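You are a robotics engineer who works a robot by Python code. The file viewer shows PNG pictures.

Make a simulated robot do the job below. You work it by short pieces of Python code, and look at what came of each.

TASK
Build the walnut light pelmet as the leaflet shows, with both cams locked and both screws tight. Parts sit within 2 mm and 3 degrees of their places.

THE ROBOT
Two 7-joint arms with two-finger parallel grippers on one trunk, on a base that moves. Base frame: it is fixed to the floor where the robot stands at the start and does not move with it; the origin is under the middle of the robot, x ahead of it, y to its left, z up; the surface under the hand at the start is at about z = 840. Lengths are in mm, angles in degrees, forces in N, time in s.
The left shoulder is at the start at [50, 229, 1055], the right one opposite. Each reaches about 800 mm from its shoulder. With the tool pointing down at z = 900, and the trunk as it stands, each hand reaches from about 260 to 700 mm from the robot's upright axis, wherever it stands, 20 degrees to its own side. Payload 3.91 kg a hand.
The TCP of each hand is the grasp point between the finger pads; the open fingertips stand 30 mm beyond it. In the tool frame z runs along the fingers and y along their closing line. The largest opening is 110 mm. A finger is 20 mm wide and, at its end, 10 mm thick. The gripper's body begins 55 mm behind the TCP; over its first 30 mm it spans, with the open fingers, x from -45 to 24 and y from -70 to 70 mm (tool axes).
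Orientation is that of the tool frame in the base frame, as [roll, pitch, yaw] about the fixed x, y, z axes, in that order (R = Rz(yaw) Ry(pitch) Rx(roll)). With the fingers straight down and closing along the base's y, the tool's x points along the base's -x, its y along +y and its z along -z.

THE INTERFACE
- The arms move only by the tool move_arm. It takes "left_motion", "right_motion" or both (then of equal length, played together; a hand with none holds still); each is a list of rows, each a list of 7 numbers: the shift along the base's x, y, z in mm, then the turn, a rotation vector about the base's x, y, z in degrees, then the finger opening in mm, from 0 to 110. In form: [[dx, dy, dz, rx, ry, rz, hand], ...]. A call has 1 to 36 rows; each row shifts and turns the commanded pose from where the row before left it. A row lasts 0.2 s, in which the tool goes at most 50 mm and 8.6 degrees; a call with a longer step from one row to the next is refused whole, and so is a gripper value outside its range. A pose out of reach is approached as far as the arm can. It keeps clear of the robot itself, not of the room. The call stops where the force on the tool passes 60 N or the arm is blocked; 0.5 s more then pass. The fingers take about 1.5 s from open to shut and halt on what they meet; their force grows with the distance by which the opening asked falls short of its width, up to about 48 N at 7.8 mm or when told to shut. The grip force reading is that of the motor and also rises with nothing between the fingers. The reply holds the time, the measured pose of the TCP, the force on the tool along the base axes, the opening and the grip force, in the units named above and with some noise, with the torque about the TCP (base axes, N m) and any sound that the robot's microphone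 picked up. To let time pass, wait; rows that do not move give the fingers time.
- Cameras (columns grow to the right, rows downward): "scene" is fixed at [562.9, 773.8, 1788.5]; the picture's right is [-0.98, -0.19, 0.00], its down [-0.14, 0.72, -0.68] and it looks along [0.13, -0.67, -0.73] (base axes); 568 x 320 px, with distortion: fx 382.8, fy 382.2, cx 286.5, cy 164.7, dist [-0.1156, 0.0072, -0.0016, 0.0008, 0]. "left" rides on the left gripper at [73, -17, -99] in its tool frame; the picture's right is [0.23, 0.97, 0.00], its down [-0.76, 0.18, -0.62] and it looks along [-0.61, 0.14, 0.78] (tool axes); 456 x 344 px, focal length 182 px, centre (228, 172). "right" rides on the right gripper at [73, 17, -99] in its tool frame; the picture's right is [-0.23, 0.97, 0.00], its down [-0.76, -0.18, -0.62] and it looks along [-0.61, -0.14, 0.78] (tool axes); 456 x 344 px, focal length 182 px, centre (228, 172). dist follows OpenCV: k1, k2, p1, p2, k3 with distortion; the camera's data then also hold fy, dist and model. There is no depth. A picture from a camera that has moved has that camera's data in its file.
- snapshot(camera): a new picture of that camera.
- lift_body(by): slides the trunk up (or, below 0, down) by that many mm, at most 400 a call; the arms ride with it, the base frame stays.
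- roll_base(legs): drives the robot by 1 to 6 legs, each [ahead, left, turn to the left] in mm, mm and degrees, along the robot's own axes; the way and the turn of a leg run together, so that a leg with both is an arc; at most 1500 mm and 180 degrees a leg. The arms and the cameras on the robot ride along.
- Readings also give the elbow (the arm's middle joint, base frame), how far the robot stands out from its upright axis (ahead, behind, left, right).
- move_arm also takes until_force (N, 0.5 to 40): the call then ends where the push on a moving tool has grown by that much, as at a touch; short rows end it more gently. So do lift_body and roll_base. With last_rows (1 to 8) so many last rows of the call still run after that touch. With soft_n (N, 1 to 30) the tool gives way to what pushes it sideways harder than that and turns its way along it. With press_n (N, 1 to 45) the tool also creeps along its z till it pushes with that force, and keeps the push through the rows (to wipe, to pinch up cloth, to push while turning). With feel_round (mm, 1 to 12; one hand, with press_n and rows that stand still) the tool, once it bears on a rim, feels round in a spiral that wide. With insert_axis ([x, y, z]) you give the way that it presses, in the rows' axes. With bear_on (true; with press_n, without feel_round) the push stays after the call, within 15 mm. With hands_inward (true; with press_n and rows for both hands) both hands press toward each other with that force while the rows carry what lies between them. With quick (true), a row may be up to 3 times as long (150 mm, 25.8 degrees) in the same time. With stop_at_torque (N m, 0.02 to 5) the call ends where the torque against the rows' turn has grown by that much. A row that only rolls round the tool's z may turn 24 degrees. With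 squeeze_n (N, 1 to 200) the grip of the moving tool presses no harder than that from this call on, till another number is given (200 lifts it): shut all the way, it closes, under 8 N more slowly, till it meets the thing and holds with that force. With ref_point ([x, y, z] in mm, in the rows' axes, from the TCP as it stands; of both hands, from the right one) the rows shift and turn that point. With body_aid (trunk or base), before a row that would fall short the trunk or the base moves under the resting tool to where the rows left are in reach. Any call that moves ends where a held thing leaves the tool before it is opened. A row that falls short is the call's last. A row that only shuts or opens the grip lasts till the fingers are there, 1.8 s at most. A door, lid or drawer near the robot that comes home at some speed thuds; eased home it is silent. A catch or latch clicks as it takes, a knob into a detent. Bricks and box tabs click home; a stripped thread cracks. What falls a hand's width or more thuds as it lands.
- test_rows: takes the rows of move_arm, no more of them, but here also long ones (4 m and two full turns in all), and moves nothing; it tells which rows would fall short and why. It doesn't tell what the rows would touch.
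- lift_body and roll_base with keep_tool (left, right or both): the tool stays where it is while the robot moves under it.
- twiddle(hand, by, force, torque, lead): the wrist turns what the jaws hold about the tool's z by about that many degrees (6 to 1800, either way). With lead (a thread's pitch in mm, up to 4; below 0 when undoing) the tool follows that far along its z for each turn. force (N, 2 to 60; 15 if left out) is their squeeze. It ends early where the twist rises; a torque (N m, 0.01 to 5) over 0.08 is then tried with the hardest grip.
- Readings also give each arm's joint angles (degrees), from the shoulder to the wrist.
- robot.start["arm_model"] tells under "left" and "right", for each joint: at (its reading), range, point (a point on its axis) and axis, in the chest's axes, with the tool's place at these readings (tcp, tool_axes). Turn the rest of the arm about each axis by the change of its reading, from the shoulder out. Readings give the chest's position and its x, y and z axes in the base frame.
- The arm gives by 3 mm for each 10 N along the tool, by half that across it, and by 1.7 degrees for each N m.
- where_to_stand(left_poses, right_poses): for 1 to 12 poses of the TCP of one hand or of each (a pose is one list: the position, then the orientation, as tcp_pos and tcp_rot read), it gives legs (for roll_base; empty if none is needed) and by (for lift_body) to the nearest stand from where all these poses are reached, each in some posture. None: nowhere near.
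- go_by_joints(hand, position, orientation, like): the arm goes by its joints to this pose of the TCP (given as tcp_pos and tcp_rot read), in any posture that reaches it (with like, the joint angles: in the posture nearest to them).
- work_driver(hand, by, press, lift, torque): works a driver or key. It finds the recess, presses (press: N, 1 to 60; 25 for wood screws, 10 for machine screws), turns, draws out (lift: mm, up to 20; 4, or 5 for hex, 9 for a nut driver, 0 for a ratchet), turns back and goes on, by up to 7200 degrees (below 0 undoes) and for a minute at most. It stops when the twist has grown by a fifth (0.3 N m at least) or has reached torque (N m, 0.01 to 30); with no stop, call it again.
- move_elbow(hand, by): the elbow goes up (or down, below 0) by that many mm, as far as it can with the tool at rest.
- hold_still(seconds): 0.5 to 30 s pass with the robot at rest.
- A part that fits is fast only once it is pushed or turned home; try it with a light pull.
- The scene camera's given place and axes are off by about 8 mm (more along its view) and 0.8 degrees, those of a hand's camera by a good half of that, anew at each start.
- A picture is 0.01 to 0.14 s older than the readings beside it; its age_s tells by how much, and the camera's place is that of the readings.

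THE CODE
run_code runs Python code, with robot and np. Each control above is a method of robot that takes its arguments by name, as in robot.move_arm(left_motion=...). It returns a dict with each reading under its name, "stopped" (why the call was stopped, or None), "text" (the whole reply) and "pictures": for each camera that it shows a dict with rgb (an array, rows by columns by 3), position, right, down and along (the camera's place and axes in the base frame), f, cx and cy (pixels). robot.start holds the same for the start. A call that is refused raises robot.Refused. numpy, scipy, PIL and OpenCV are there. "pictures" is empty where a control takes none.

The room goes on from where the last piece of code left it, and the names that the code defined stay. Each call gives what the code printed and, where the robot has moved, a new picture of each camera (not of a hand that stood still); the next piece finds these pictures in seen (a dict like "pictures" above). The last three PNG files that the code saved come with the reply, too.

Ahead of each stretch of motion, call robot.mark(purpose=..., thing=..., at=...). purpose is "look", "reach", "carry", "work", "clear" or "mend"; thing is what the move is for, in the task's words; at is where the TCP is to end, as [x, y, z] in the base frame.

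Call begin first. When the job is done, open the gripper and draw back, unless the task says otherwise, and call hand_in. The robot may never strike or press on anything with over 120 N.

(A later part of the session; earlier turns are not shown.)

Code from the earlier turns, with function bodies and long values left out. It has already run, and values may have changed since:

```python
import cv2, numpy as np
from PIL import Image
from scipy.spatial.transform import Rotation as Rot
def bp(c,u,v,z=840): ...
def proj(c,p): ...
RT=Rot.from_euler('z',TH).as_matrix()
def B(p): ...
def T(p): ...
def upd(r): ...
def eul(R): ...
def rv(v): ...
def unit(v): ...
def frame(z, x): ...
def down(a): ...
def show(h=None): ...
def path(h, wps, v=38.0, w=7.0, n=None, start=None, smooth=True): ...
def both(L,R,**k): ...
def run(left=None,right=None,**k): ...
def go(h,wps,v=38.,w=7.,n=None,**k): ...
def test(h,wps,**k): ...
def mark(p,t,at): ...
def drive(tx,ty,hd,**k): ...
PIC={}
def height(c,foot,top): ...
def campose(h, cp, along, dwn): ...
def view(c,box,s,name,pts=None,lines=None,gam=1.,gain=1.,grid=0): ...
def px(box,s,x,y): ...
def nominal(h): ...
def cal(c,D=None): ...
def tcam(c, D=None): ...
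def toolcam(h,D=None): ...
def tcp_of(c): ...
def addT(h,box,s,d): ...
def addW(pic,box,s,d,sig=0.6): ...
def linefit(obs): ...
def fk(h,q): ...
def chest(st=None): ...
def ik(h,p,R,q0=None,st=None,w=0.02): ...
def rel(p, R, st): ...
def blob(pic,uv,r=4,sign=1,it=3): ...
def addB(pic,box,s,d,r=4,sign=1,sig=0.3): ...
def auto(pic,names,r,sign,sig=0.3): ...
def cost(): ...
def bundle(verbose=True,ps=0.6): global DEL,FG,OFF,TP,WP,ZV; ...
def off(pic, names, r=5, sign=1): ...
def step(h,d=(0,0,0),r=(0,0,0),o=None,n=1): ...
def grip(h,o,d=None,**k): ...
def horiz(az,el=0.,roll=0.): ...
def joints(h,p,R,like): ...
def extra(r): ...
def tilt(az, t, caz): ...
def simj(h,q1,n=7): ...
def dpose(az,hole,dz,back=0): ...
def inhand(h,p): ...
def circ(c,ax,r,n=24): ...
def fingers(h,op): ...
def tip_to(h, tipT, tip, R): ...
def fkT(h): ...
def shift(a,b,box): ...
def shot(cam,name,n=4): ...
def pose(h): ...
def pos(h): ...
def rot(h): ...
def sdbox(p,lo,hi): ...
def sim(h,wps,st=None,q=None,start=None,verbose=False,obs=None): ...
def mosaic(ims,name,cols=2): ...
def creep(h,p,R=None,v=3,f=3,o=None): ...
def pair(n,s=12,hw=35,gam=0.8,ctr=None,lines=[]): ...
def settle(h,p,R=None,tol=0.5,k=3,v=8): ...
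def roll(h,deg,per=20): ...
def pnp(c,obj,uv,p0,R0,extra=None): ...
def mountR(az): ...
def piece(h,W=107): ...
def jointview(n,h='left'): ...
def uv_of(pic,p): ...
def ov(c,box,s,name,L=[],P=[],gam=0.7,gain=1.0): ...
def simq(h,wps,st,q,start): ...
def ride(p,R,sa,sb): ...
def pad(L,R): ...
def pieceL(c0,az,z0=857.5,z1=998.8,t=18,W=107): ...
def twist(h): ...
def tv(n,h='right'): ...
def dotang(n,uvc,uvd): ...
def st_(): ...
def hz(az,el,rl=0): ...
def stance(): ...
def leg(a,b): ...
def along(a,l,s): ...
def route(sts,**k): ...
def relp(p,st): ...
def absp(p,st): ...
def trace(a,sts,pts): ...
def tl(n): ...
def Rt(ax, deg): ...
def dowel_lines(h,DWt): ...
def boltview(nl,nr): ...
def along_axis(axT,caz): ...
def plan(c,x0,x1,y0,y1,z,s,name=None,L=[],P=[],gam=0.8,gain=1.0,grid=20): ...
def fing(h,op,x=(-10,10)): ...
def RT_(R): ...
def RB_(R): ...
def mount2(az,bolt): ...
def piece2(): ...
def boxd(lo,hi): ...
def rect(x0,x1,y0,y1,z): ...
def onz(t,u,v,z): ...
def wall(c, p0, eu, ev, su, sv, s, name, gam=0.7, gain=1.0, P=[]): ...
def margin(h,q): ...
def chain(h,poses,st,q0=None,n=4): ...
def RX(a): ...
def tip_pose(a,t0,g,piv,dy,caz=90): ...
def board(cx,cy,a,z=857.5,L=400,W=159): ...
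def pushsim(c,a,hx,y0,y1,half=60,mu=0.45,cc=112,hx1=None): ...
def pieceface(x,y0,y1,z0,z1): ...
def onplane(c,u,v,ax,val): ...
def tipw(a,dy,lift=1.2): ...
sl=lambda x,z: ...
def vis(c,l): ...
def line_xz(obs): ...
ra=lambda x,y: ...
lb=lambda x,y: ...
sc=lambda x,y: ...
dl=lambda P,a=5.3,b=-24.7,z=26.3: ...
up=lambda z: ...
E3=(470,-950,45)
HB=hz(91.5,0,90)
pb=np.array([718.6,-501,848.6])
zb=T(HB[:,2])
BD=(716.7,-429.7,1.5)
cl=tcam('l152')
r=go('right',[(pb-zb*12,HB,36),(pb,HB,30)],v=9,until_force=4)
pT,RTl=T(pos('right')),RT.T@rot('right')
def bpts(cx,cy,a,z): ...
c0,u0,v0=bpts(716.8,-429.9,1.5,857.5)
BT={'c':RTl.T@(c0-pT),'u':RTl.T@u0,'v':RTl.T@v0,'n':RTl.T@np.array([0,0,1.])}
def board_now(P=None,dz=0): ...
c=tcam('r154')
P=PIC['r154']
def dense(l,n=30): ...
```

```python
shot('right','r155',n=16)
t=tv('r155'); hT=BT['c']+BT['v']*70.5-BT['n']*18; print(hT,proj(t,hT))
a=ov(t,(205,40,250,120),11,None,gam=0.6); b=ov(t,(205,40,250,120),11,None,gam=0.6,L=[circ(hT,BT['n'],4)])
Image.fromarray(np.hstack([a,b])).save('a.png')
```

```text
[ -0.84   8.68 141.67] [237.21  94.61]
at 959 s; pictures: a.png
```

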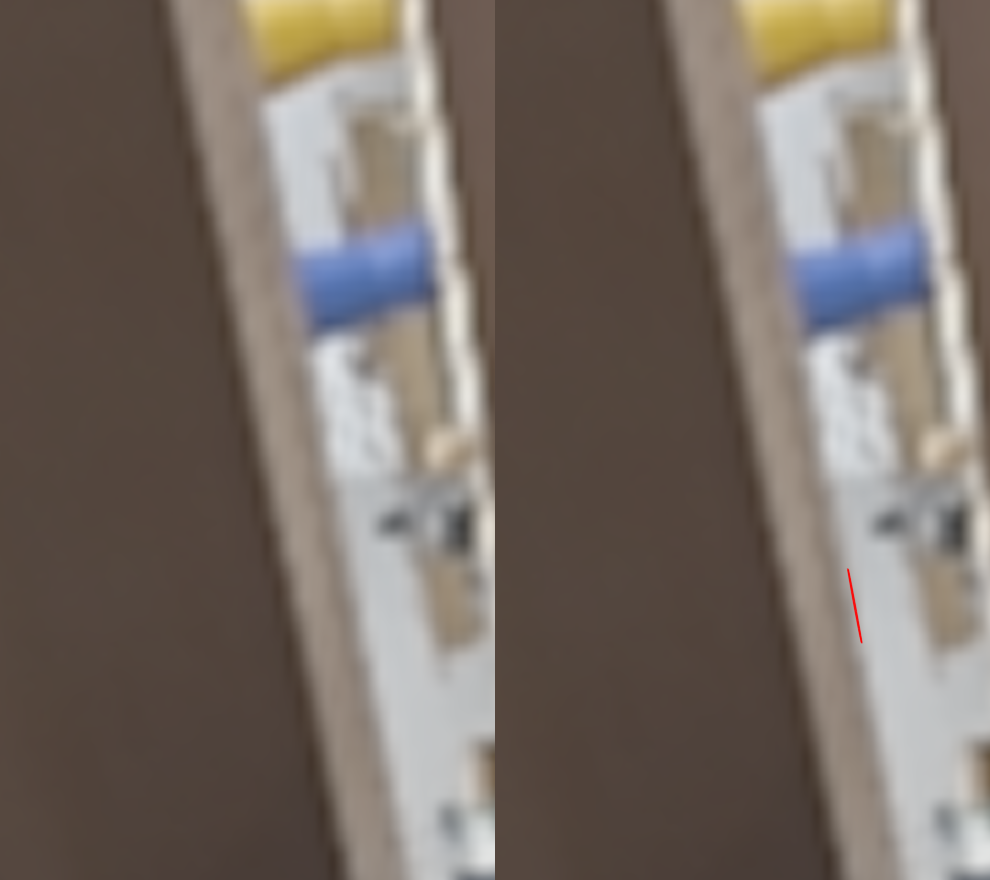

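```python
s=stance()
r=route([(s[0]-44,s[1]+228,s[2])])
show()
shot('left','l156',n=8); shot('right','r156',n=8)
P=PIC['r156']; FAS=lambda z=946:board(667.3,-123.3,0.85,z,400,18)
ov(tcam('l156'),(20,40,400,230),2.8,'b.png',L=[board_now(P),FAS()])
```

```text
left T [ 669.83 -132.46 1078.46] z [-0.012, 0.264, -0.964] x [0.001, 0.964, 0.264] op 0.1 gf 36.9 F [ 1.09 -0.52  0.3 ] M [0.04, -0.04, -0.02]
    j [106.5, 32.3, -97.7, 70.8, -92.6, 94.3, 81.6] elbow [ 375.37 -240.1  1226.1 ]
right T [ 673.01 -274.91  986.83] z [-0.018, 1.0, -0.004] x [1.0, 0.018, 0.003] op 17.7 gf 47.6 F [ 0.3  -0.33 -7.3 ] M [-0.52, -0.03, -0.02]
    j [56.9, 14.7, -84.3, 99.6, -29.0, -36.8, -3.9] elbow [ 846.82 -711.11  989.9 ]
base T [ 425.94 -733.33] hd 45.1 chest z 1154.4 t 961.9 stopped None
at 962 s; pictures: scene, right, left, b.png
```

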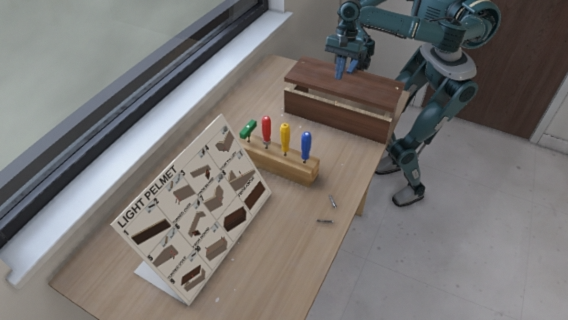

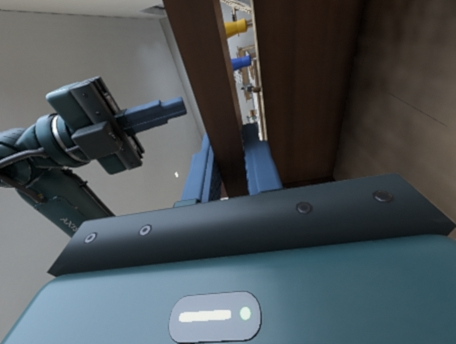

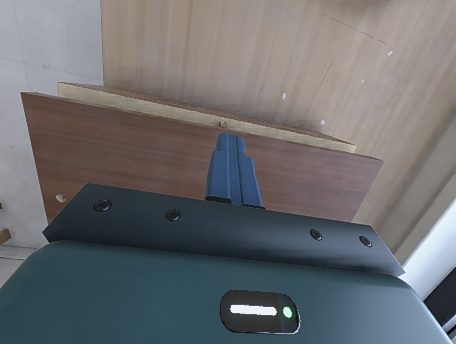

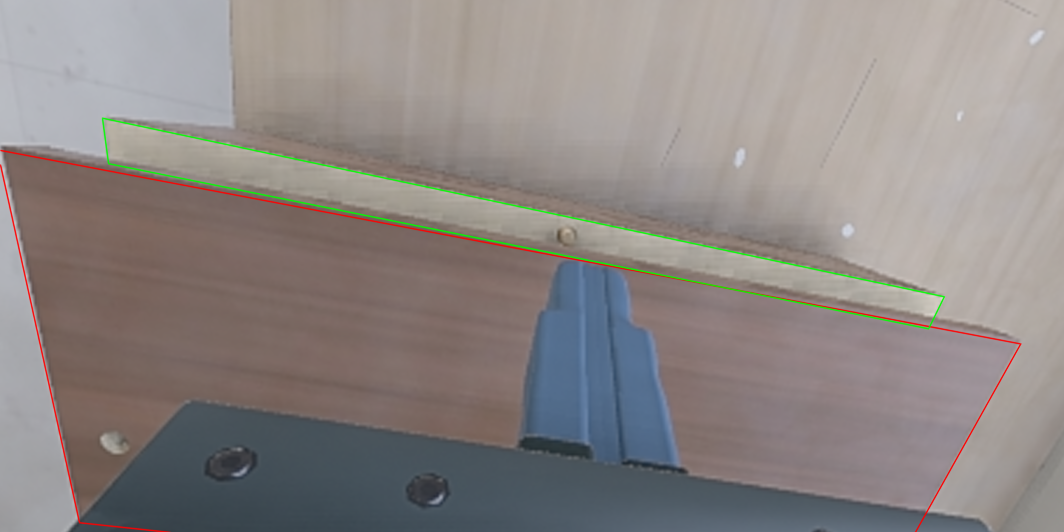

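```python
c=tcam('l156')
a=ov(c,(15,72,75,107),14,None,L=[board_now(P),FAS()]); b=ov(c,(335,133,395,168),14,None,L=[board_now(P),FAS()])
d=ov(c,(195,107,255,142),14,None,L=[board_now(P),FAS(),circ([667.3,-123.3,955.7],[0,0,1],4)])
Image.fromarray(np.vstack([a,b])).save('a.png'); Image.fromarray(d).save('b.png')
```

```text
at 962 s; pictures: a.png, b.png
```

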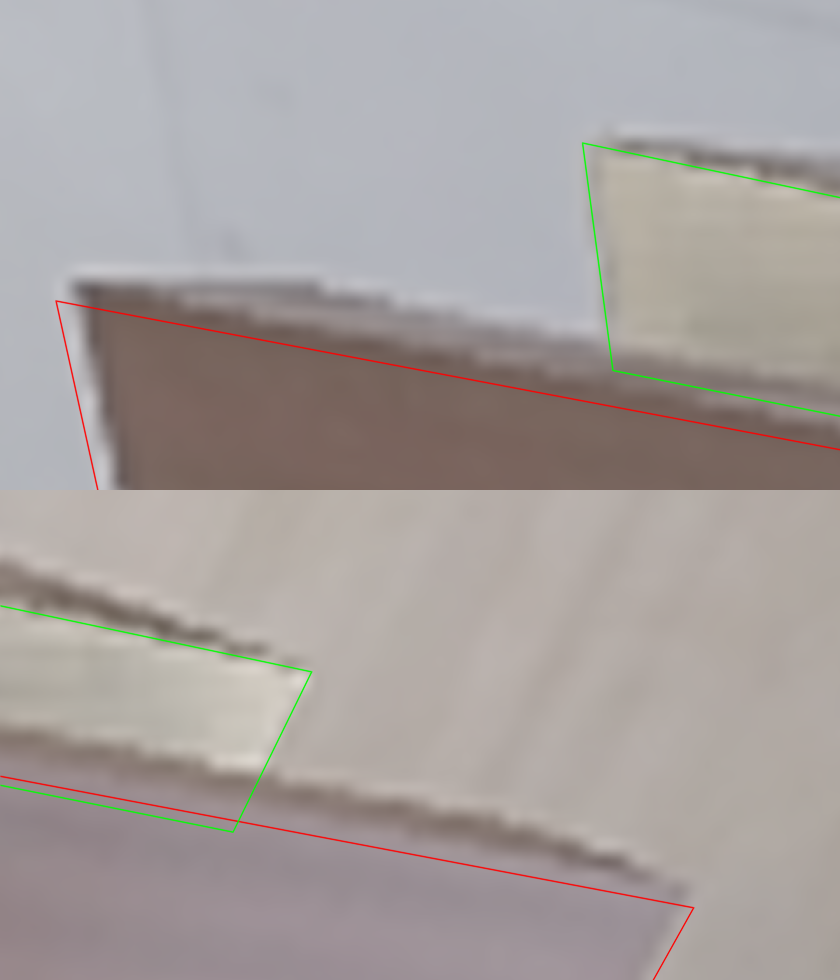

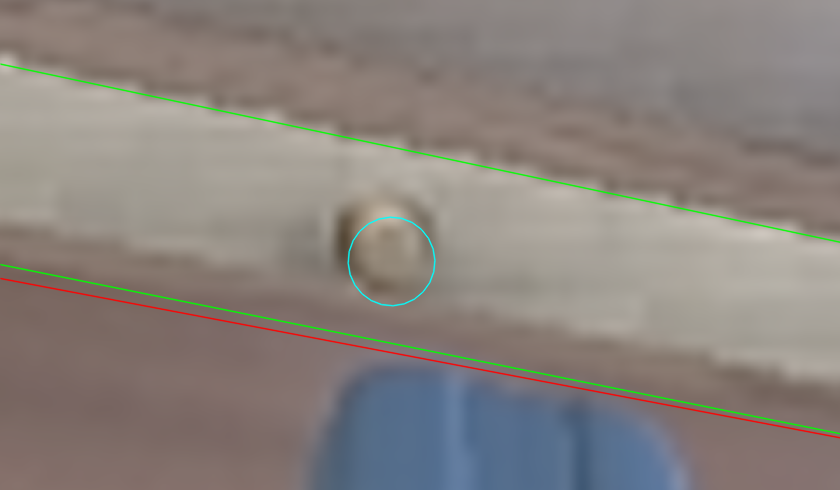

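```python
A=(15,72,75,107); Bx=(335,133,395,168)
bn=board_now(P); zb0,zb1=bn[3][2],bn[2][2]; print(zb0,zb1)
f0=bp(c,*px(A,14,592,140),946); f1=bp(c,*px(Bx,14,312,672-490),946)
b0=bp(c,*px(A,14,75,282),zb0); b1=bp(c,*px(Bx,14,690,888-490),zb1); b0l=bp(c,*px(A,14,318,283),zb0-18)
dw=bp(c,*px((195,107,255,142),14,388,246),955.7)
print(f0,f1,(f0+f1)/2,np.degrees(np.arctan2(*(f1-f0)[1::-1])),np.linalg.norm(f1-f0))
print(b0,b1,b0l,(b0+b1)/2,np.degrees(np.arctan2(*(b1-b0)[1::-1])),np.linalg.norm(b1-b0))
print('dowel',dw); print('model',bn[3],bn[2])
```

```text
995.2357890227441 996.0847531978744
[ 467.98 -116.89  946.  ] [ 867.26 -111.38  946.  ] [ 667.62 -114.13  946.  ] 0.7914396452088472 399.3204115955778
[ 470.83 -128.01  995.24] [ 867.94 -117.57  996.08] [ 471.04 -127.8   977.24] [ 669.38 -122.79  995.66] 1.5048445063817293 397.2509065113953
dowel [ 666.74 -122.02  955.7 ]
model [ 469.4  -129.51  995.24] [ 869.26 -119.15  996.08]
at 962 s; pictures: none, as the robot has not moved
```

```python
def RZ(a): return Rot.from_euler('z',a,degrees=True).as_matrix()
def move_board(d,ang,v=6,**k):
    p,R=T(pos('right')),rot('right'); hw=p+RT.T@R@hT
    Q=RZ(ang); pn=hw+np.array(d,float)+Q@(p-hw)
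    return go('right',[(pn,Q@R,0)],v=v,w=0.5,**k)
move_board([-2.4,9.3,-18],-0.7)
show('right')
shot('left','l157',n=8); shot('right','r157',n=12)
P=PIC['r157']; c=tcam('l157')
A=(25,65,85,100); Bx=(325,128,385,163)
a=ov(c,A,14,None,L=[board_now(P),FAS()]); b=ov(c,Bx,14,None,L=[board_now(P),FAS()])
Image.fromarray(np.vstack([a,b])).save('a.png')
t=tv('r157'); ov(t,(215,70,265,120),16,'b.png',gam=0.6,L=[circ(hT,BT['n'],4)])
```

```text
right T [ 667.37 -266.98  969.07] z [-0.013, 1.0, 0.0] x [1.0, 0.013, 0.005] op 17.7 gf 48.1 F [-0.45 -0.96 -6.9 ] M [-0.53, 0.0, -0.02]
    j [53.9, 12.6, -83.7, 96.0, -33.4, -35.5, -2.5] elbow [ 834.1 -706.8  974.9]
base T [ 425.83 -732.94] hd 45.1 chest z 1152.5 t 964.0 stopped None
at 964 s; pictures: scene, right, a.png, b.png
```

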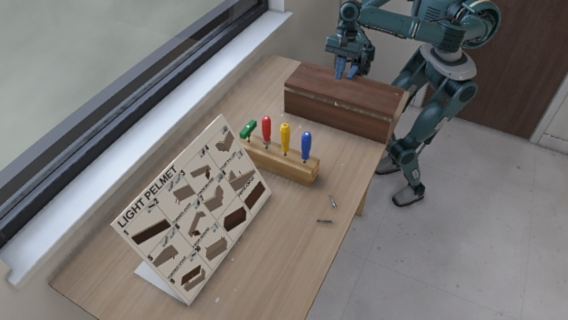

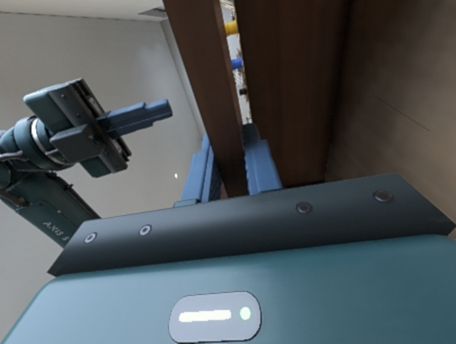

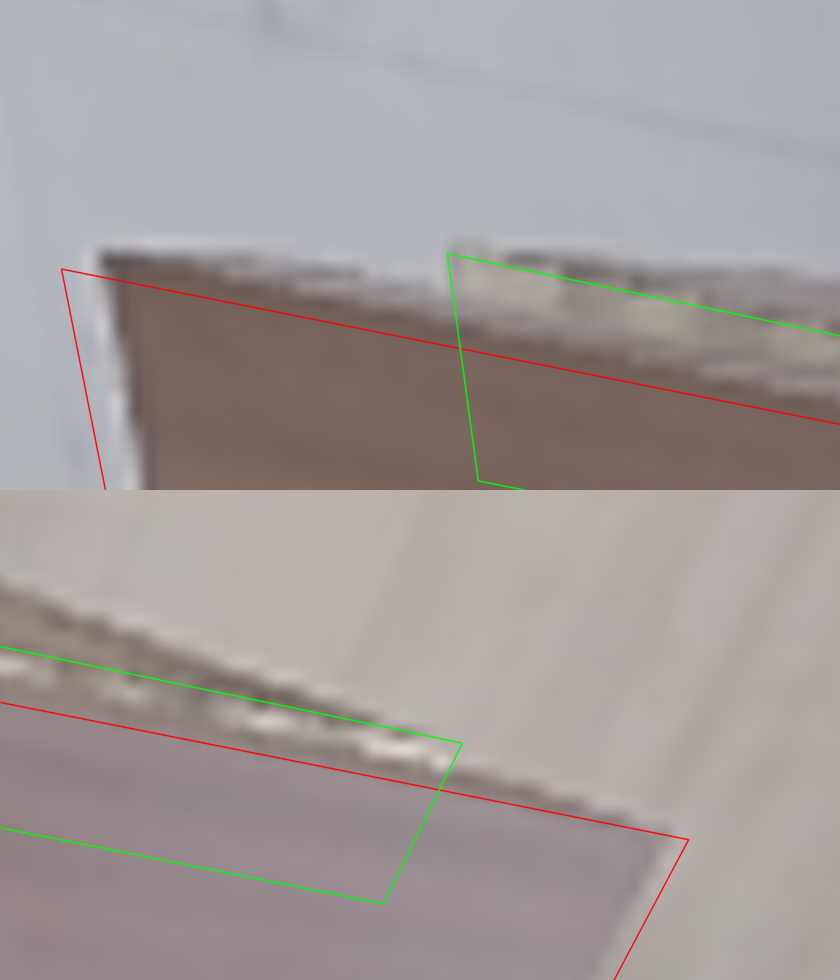

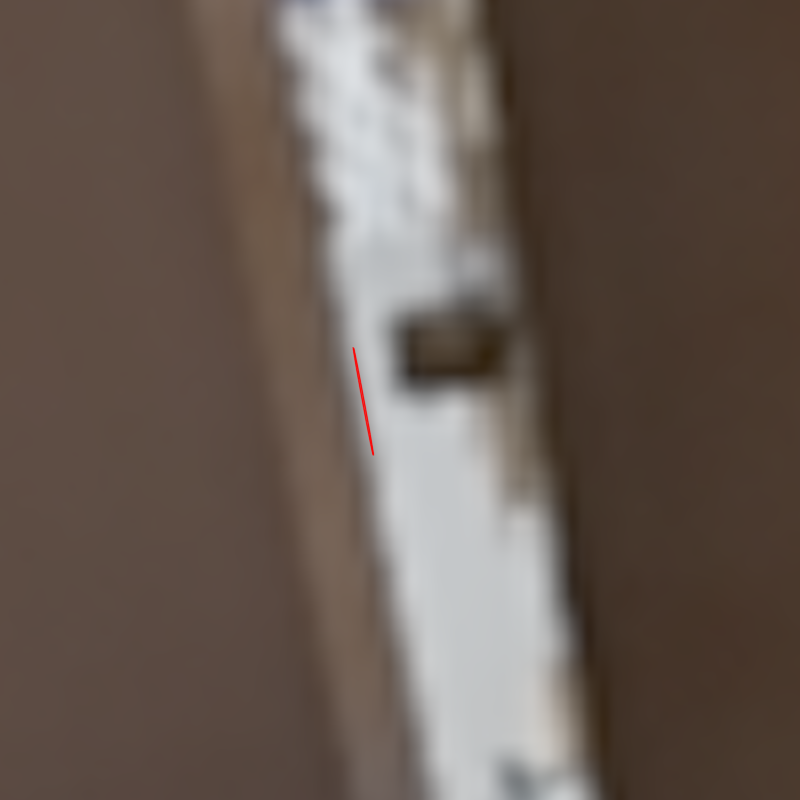

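```python
bn=board_now(P); zb0,zb1=bn[3][2],bn[2][2]; print(zb0,zb1)
f0=bp(c,*px(A,14,455,247),946); f1=bp(c,*px(Bx,14,462,743-490),946)
for dz in (0,-1.5,-3):
    b0=bp(c,*px(A,14,100,251),zb0+dz); b1=bp(c,*px(Bx,14,674,826-490),zb1+dz)
    print(dz,b0,b1,(b0+b1)/2,np.degrees(np.arctan2(*(b1-b0)[1::-1])),np.linalg.norm(b1-b0))
print(f0,f1,(f0+f1)/2)
print('model',bn[3],bn[2],(bn[3]+bn[2])/2, c['position'])
shot('scene','s157',n=12); cs=tcam('s157')
a=ov(cs,(275,70,305,100),16,None); b=ov(cs,(378,100,408,130),16,None)
Image.fromarray(np.hstack([a,b])).save('a.png')
```

```text
977.5597404457802 979.3795910821663
0 [ 467.26 -118.81  977.56] [ 862.32 -111.34  979.38] [ 664.79 -115.08  978.47] 1.082176198469899 395.13206580437424
-1.5 [ 465.99 -119.02  976.06] [ 863.79 -111.5   977.88] [ 664.89 -115.26  976.97] 1.0819523363291403 397.8762865705227
-3 [ 464.72 -119.22  974.56] [ 865.26 -111.66  976.38] [ 664.99 -115.44  975.47] 1.0817315411304511 400.62050773866184
[ 467.88 -116.63  946.  ] [ 867.18 -111.36  946.  ] [ 667.53 -113.99  946.  ]
model [ 464.46 -120.62  977.56] [ 864.37 -112.22  979.38] [ 664.41 -116.42  978.47] [ 651.43  -88.75 1194.51]
at 964 s; pictures: a.png
```

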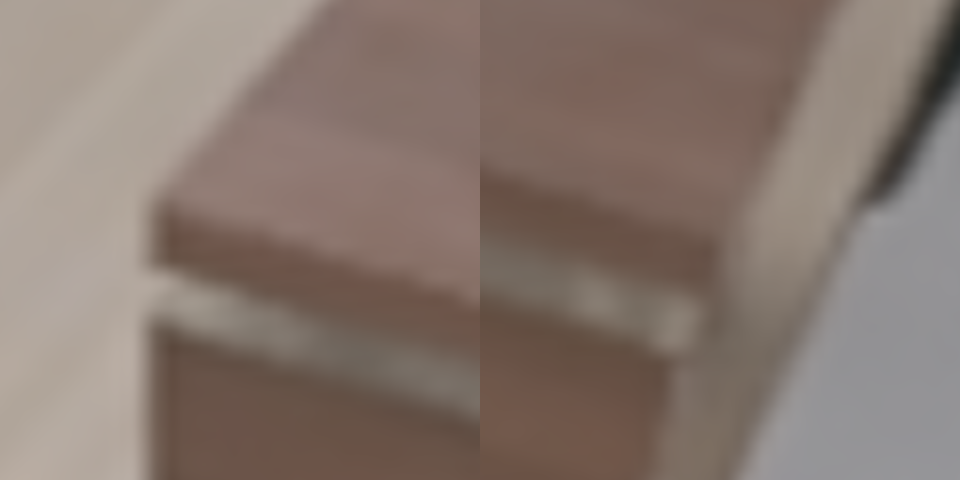

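```python
run(right=[list(B(np.array([1.1,0.7,-1.2])))+[0,0,-0.15,0]]*2+[[0,0,0,0,0,0,0]])
show('right')
def look_board(n):
    global P,c
    shot('left','l%d'%n,n=8); shot('right','r%d'%n,n=12)
    P=PIC['r%d'%n]; c=tcam('l%d'%n)
    a=ov(c,A,14,None,L=[board_now(P),FAS()]); b=ov(c,Bx,14,None,L=[board_now(P),FAS()])
    Image.fromarray(np.vstack([a,b])).save('a.png')
    ov(tv('r%d'%n),(215,70,265,120),16,'b.png',gam=0.6,L=[circ(hT,BT['n'],4),[hT,hT-BT['n']*14]])
    bn=board_now(P); print('model',bn[3],bn[2],(bn[3]+bn[2])/2)
look_board(158)
```

```text
right T [ 670.05 -264.66  966.11] z [-0.004, 1.0, -0.006] x [1.0, 0.004, 0.009] op 17.7 gf 48.4 F [-0.32  0.01 -8.3 ] M [-0.53, -0.01, 0.0]
    j [54.0, 12.5, -83.7, 95.5, -33.1, -35.6, -2.8] elbow [ 833.61 -709.03  975.4 ]
base T [ 425.83 -732.94] hd 45.1 chest z 1152.5 t 964.8 stopped None
model [ 468.48 -116.37  972.81] [ 868.43 -111.66  976.16] [ 668.46 -114.02  974.48]
at 965 s; pictures: scene, right, a.png, b.png
```

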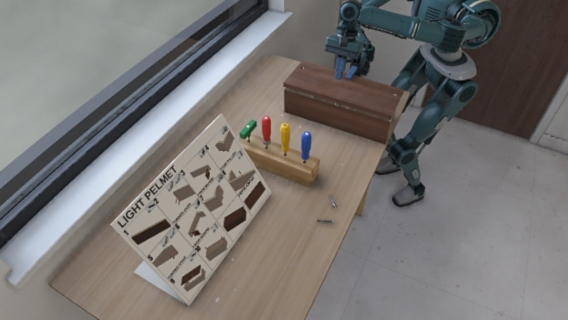

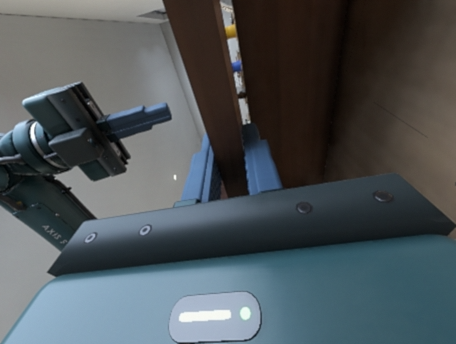

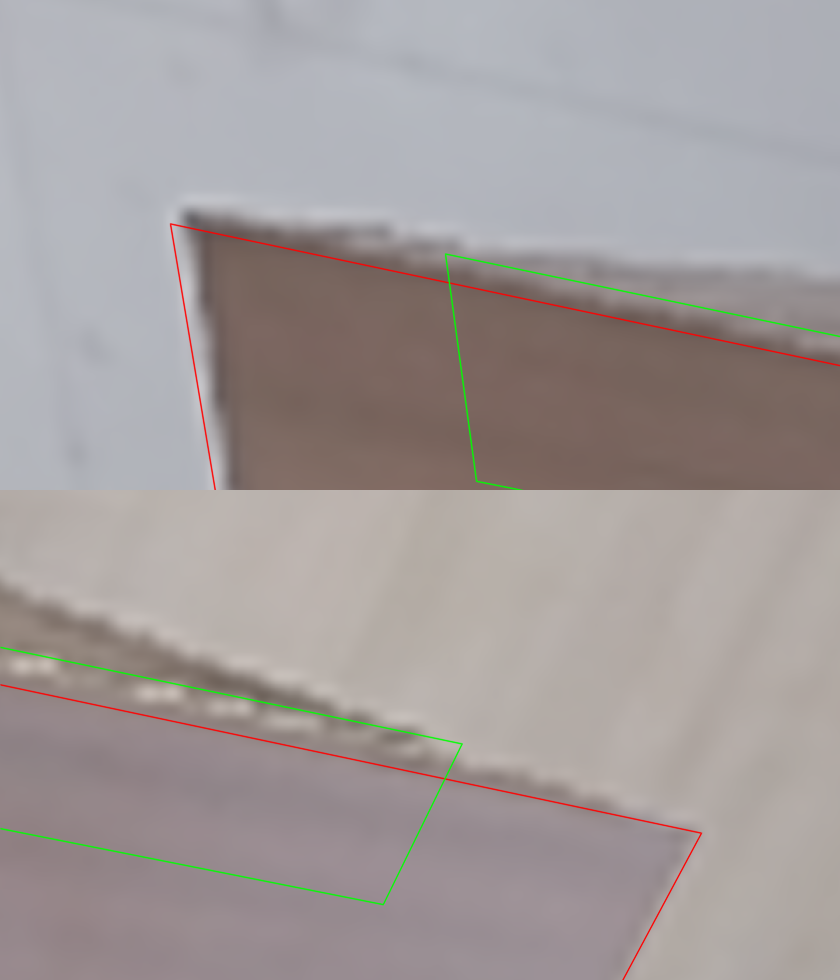

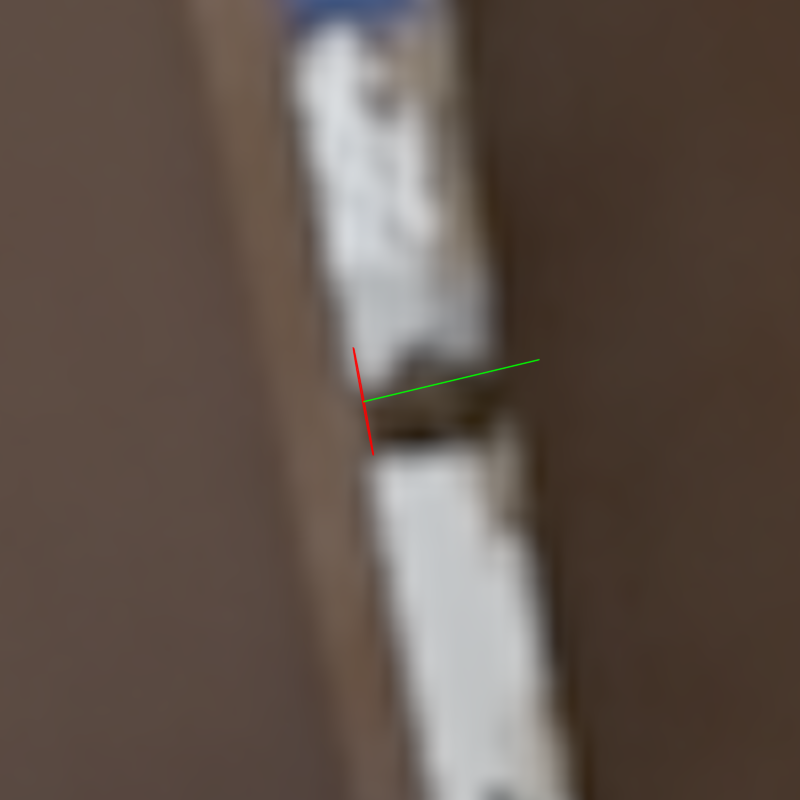

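```python
mark('work','top board',(669,-265,955))
run(right=[list(B(np.array([-0.9,0,0.])))+list(B(np.array([0,0.4,0.])))+[0],[0,0,0,0,0,0,0]]+[[0,0,-1.25,0,0,0,0]]*4+[[0,0,0,0,0,0,0]]*2)
show('right')
look_board(159)
```

```text
right T [ 669.45 -265.57  962.92] z [-0.006, 1.0, 0.003] x [1.0, 0.006, 0.001] op 17.7 gf 47.4 F [-0.06 -1.58 -4.6 ] M [-0.2, 0.03, 0.09]
    j [52.6, 12.2, -83.0, 94.8, -35.3, -34.8, -1.6] elbow [ 827.23 -710.38  971.3 ]
base T [ 425.83 -732.94] hd 45.1 chest z 1152.5 t 966.4 stopped None
model [ 467.72 -117.66  972.64] [ 867.68 -112.37  972.85] [ 667.7  -115.02  972.74]
at 966 s; pictures: scene, right, a.png, b.png
```

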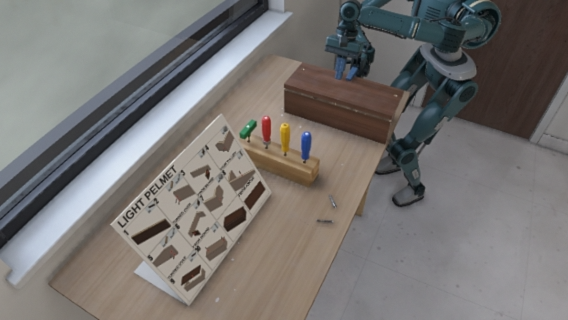

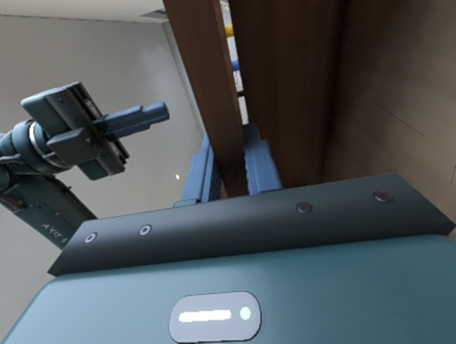

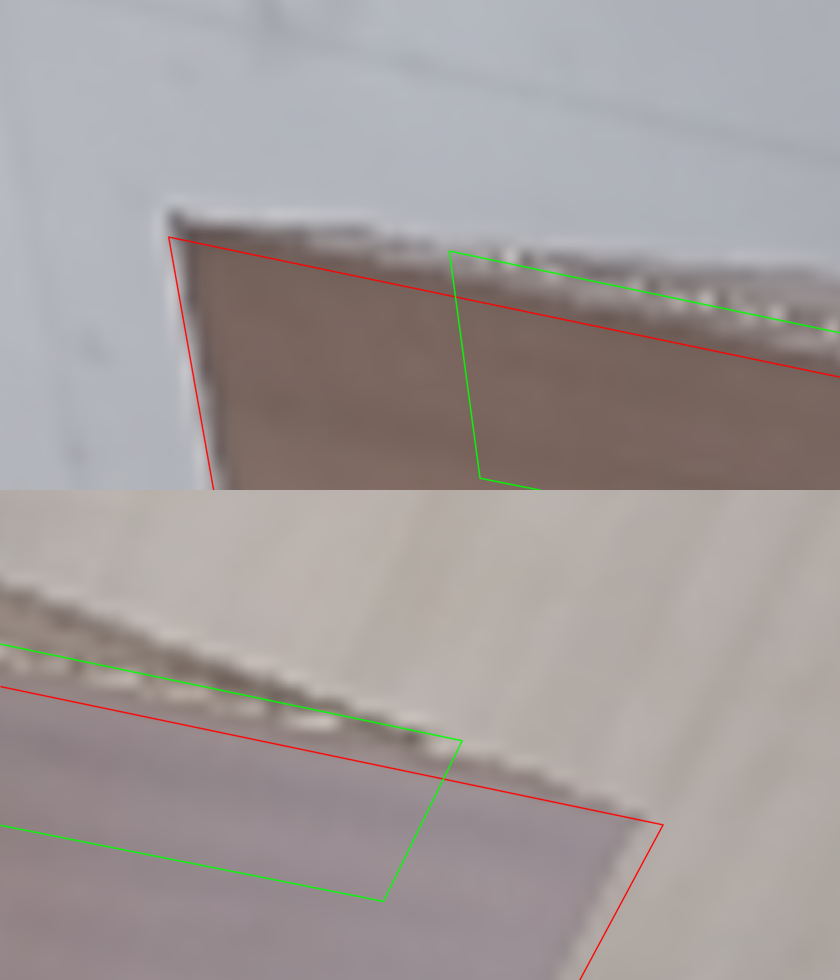

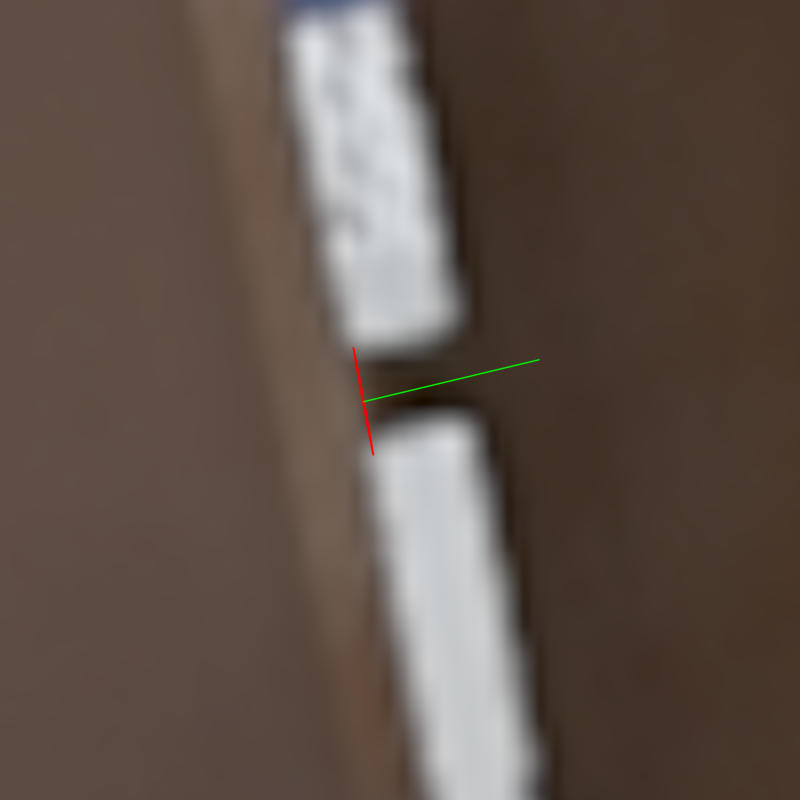

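```python
run(right=[[0,0,-0.7]+list(B(np.array([-0.45,0,0.])))+[0]]*4+[[0,0,0,0,0,0,0]]*2)
show('right')
look_board(160)
```

```text
right T [ 667.8 -264.6  961.5] z [-0.002, 1.0, -0.002] x [1.0, 0.002, -0.002] op 17.7 gf 48.3 F [-1.62  0.57 -0.4 ] M [0.52, -0.02, 0.07]
    j [52.6, 12.0, -83.2, 94.8, -34.7, -35.3, -2.0] elbow [ 827.23 -710.38  971.3 ]
base T [ 425.83 -732.94] hd 45.1 chest z 1152.5 t 967.7 stopped None
model [ 466.66 -115.87  971.11] [ 866.65 -112.11  970.05] [ 666.65 -113.99  970.58]
at 968 s; pictures: scene, a.png, b.png
```

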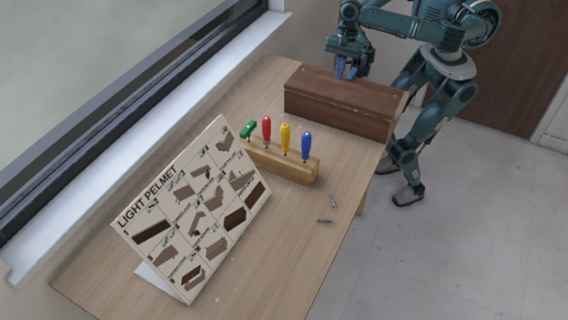

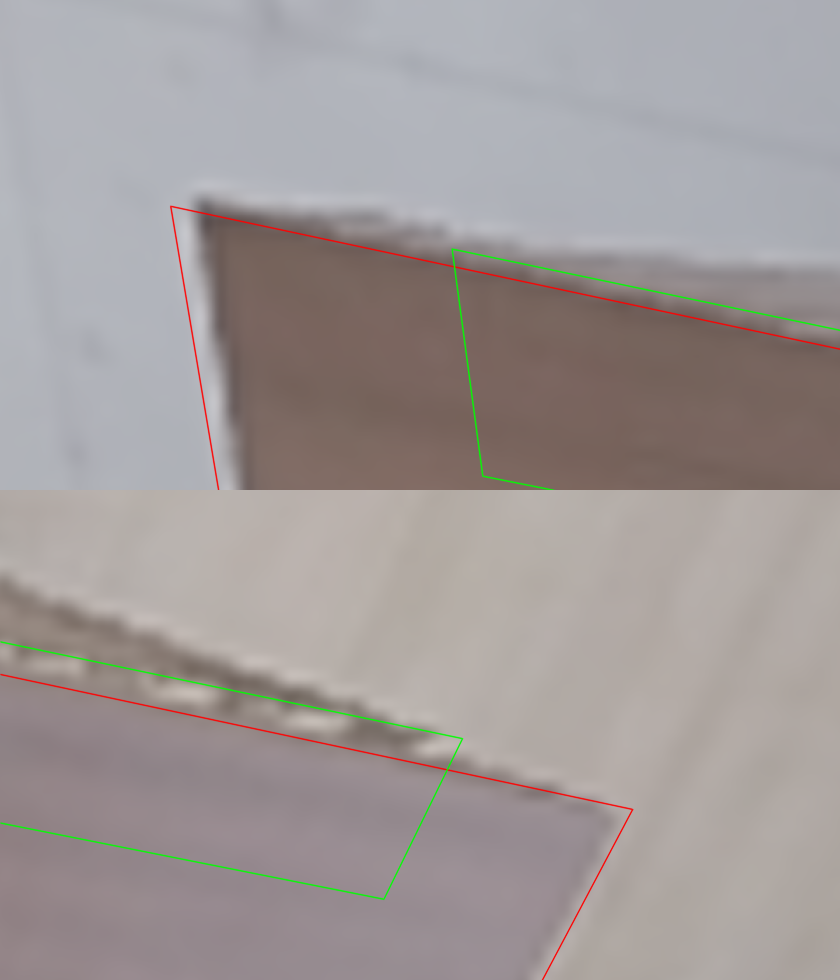

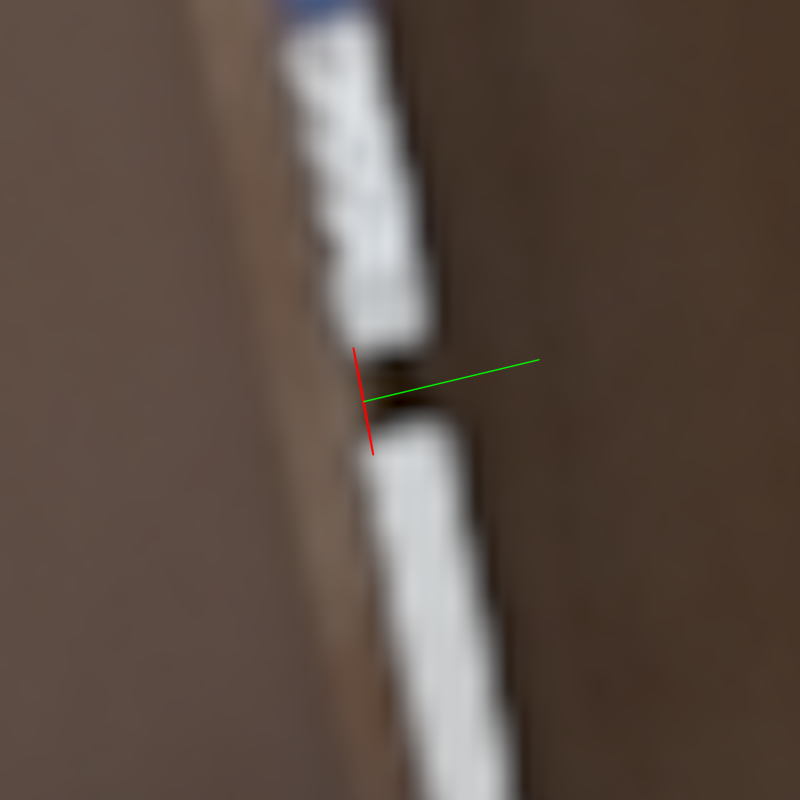

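```python
bn=board_now(P)
b0=bp(c,*px(A,14,197,201),bn[3][2]-1); b1=bp(c,*px(Bx,14,619,808-490),bn[2][2]-1)
f0=bp(c,*px(A,14,458,243),946); f1=bp(c,*px(Bx,14,462,739-490),946)
print(b0,b1,(b0+b1)/2,np.degrees(np.arctan2(*(b1-b0)[1::-1])),np.linalg.norm(b1-b0))
print(f0,f1,(f0+f1)/2,np.degrees(np.arctan2(*(f1-f0)[1::-1])))
```

```text
[ 467.74 -115.23  970.11] [ 866.24 -112.39  969.05] [ 666.99 -113.81  969.58] 0.4070072425186366 398.5115509053644
[ 467.73 -116.72  946.  ] [ 867.19 -111.42  946.  ] [ 667.46 -114.07  946.  ] 0.7596136503800671
at 968 s; pictures: none, as the robot has not moved
```

```python
mark('work','top board',(667,-127,994))
go('left',[((668,-128,1025),tilt(90,4,90),0),((667.2,-127,1008),down(90),0)],v=24)
r=go('left',[((667.2,-127,997),None,0)],v=3,until_force=4)
show('left')
n=10
L=[[0,0,-1.7,0,0,0,0]]*n+[[0,0,0,0,0,0,0]]*2
Rr=[list(B(np.array([0.086,0,-0.58])))+list(B(np.array([0.1,0,0.035])))+[0]]*n+[[0,0,0,0,0,0,0]]*2
run(left=L,right=Rr)
show()
shot('right','r161',n=8)
ov(tv('r161'),(215,70,265,120),16,'b.png',gam=0.6,L=[circ(hT,BT['n'],4),[hT,hT-BT['n']*14]])
```

```text
left T [ 667.74 -127.59 1000.14] z [0.005, 0.003, -1.0] x [-0.001, 1.0, 0.003] op 0.1 gf 36.7 F [0.1  0.03 3.5 ] M [-0.02, 0.0, 0.02]
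    j [96.4, 32.3, -95.0, 61.1, -84.6, 90.9, 73.4] elbow [ 386.25 -233.48 1180.4 ]
base T [ 425.83 -732.94] hd 45.1 chest z 1152.5 t 970.5 stopped None
left T [ 667.09 -128.13  994.51] z [0.009, 0.004, -1.0] x [-0.002, 1.0, 0.004] op 0.1 gf 36.8 F [ 0.73 -0.72 23.3 ] M [-0.1, 0.15, 0.04]
    j [95.7, 32.3, -94.9, 60.9, -84.8, 90.3, 73.3] elbow [ 384.43 -231.51 1177.8 ]
right T [ 668.68 -265.71  955.84] z [-0.005, 1.0, -0.001] x [1.0, 0.005, -0.0] op 17.7 gf 48.3 F [-0.84  2.15  0.9 ] M [-0.52, -0.03, -0.22]
    j [51.8, 11.9, -82.9, 93.7, -36.2, -34.0, -1.2] elbow [ 827.26 -707.97  966.7 ]
base T [ 425.83 -732.94] hd 45.1 chest z 1153.3 t 973.0 stopped None
at 973 s; pictures: scene, right, left, b.png
```

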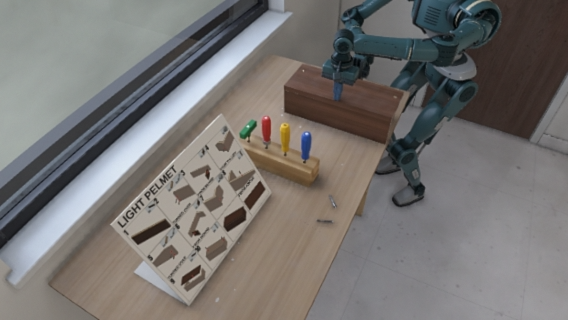

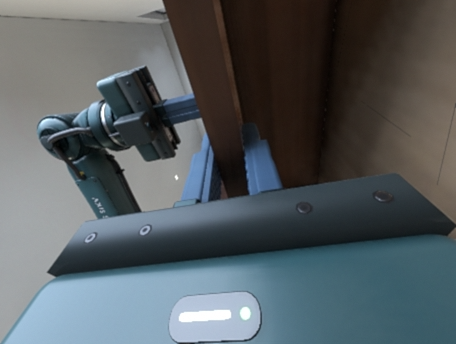

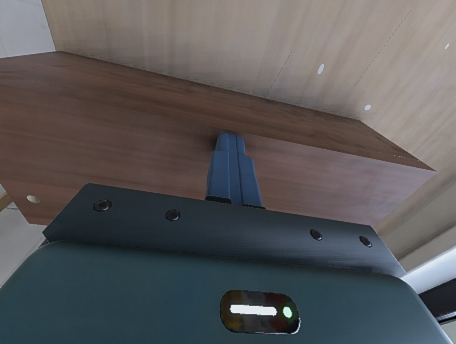

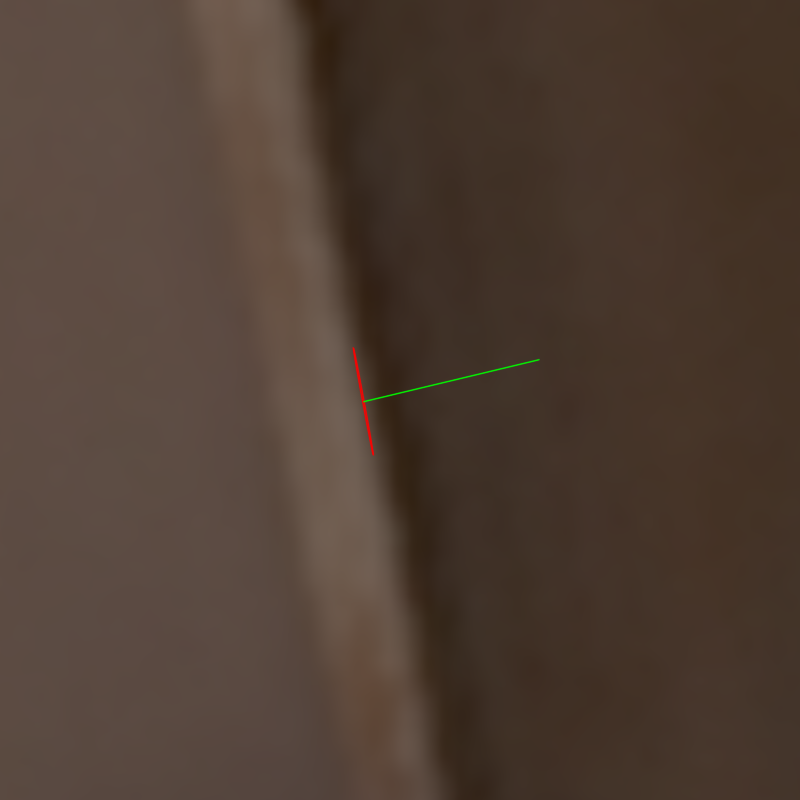

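```python
r=run(left=[[0,0,0,0,0,0,0]]*8,press_n=42)
show('left')
mark('clear','top board',(680,-140,1078))
run(left=[[0,0,11,0,0,0,0]]*2)
p=T(pos('left'))
go('left',[(p+np.array([0,0,22]),None,0),((684,-150,1085),tilt(90,15,90),0)],v=28)
show()
shot('left','l162',n=12); shot('right','r162',n=8)
c=tcam('l162'); print(c['position'])
for q in FAS(964)[2:4]: print(proj(c,q))
```

```text
left T [ 667.71 -128.28  995.92] z [0.012, 0.005, -1.0] x [-0.001, 1.0, 0.005] op 0.1 gf 36.5 F [-3.  1. 41.] M [-0.16, 0.3, -0.01]
    j [95.5, 32.2, -94.8, 60.7, -85.0, 90.1, 73.1] elbow [ 385.72 -234.15 1177.5 ]
base T [ 425.83 -732.94] hd 45.1 chest z 1153.1 t 974.8 stopped None
left T [ 683.45 -152.44 1082.11] z [-0.004, 0.258, -0.966] x [-0.002, 0.966, 0.258] op 0.1 gf 37.5 F [-0.21  0.36 -0.8 ] M [0.02, -0.01, 0.02]
    j [106.1, 30.4, -96.1, 71.5, -92.6, 95.4, 84.4] elbow [ 386.7  -241.78 1224.7 ]
right T [ 668.67 -265.73  955.86] z [-0.006, 1.0, 0.0] x [1.0, 0.006, -0.0] op 17.7 gf 48.2 F [-2.91 -1.79  0.2 ] M [0.29, 0.02, 0.18]
    j [51.7, 12.0, -82.8, 94.0, -36.3, -34.1, -1.2] elbow [ 828.52 -708.75  964.3 ]
base T [ 425.83 -732.94] hd 45.1 chest z 1154.0 t 977.2 stopped None
[ 664.39 -108.61 1198.36]
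[361.57 131.25]
[25.12 55.35]
at 977 s; pictures: scene, left
```

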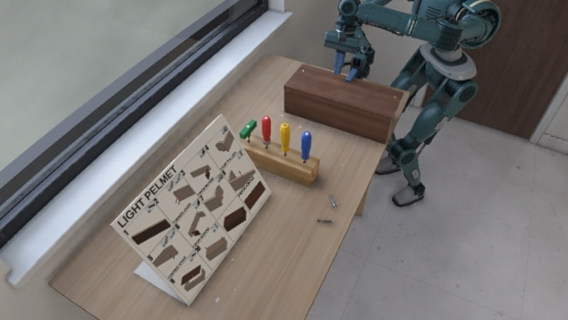

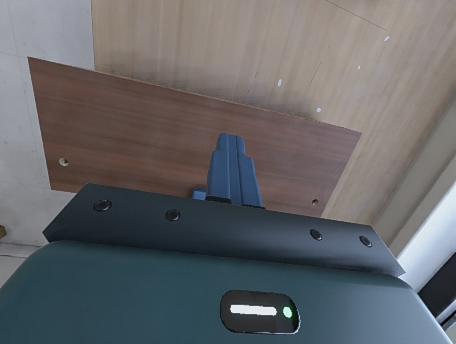

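```python
F2=lambda z:board(667.5,-123.1,0.76,z,399.5,18)
A2=(15,45,135,90); B2=(270,100,390,145)
a=ov(c,A2,8,None,L=[F2(839.6)[2:4]],P=[F2(964)[3],F2(946)[3]]); b=ov(c,B2,8,None,L=[F2(839.6)[2:4]],P=[F2(964)[2],F2(946)[2]])
Image.fromarray(np.vstack([a,b])).save('a.png')
PN=np.array([490,-231,964.]); PF=np.array([847.5,-226.5,964.])
a=plan(c,475,505,-246,-216,964,15,None,L=[circ(PN,[0,0,1],5)],grid=0); b=plan(c,832.5,862.5,-241.5,-211.5,964,15,None,L=[circ(PF,[0,0,1],5)],grid=0)
Image.fromarray(np.hstack([a,b])).save('b.png')
```

```text
at 977 s; pictures: a.png, b.png
```

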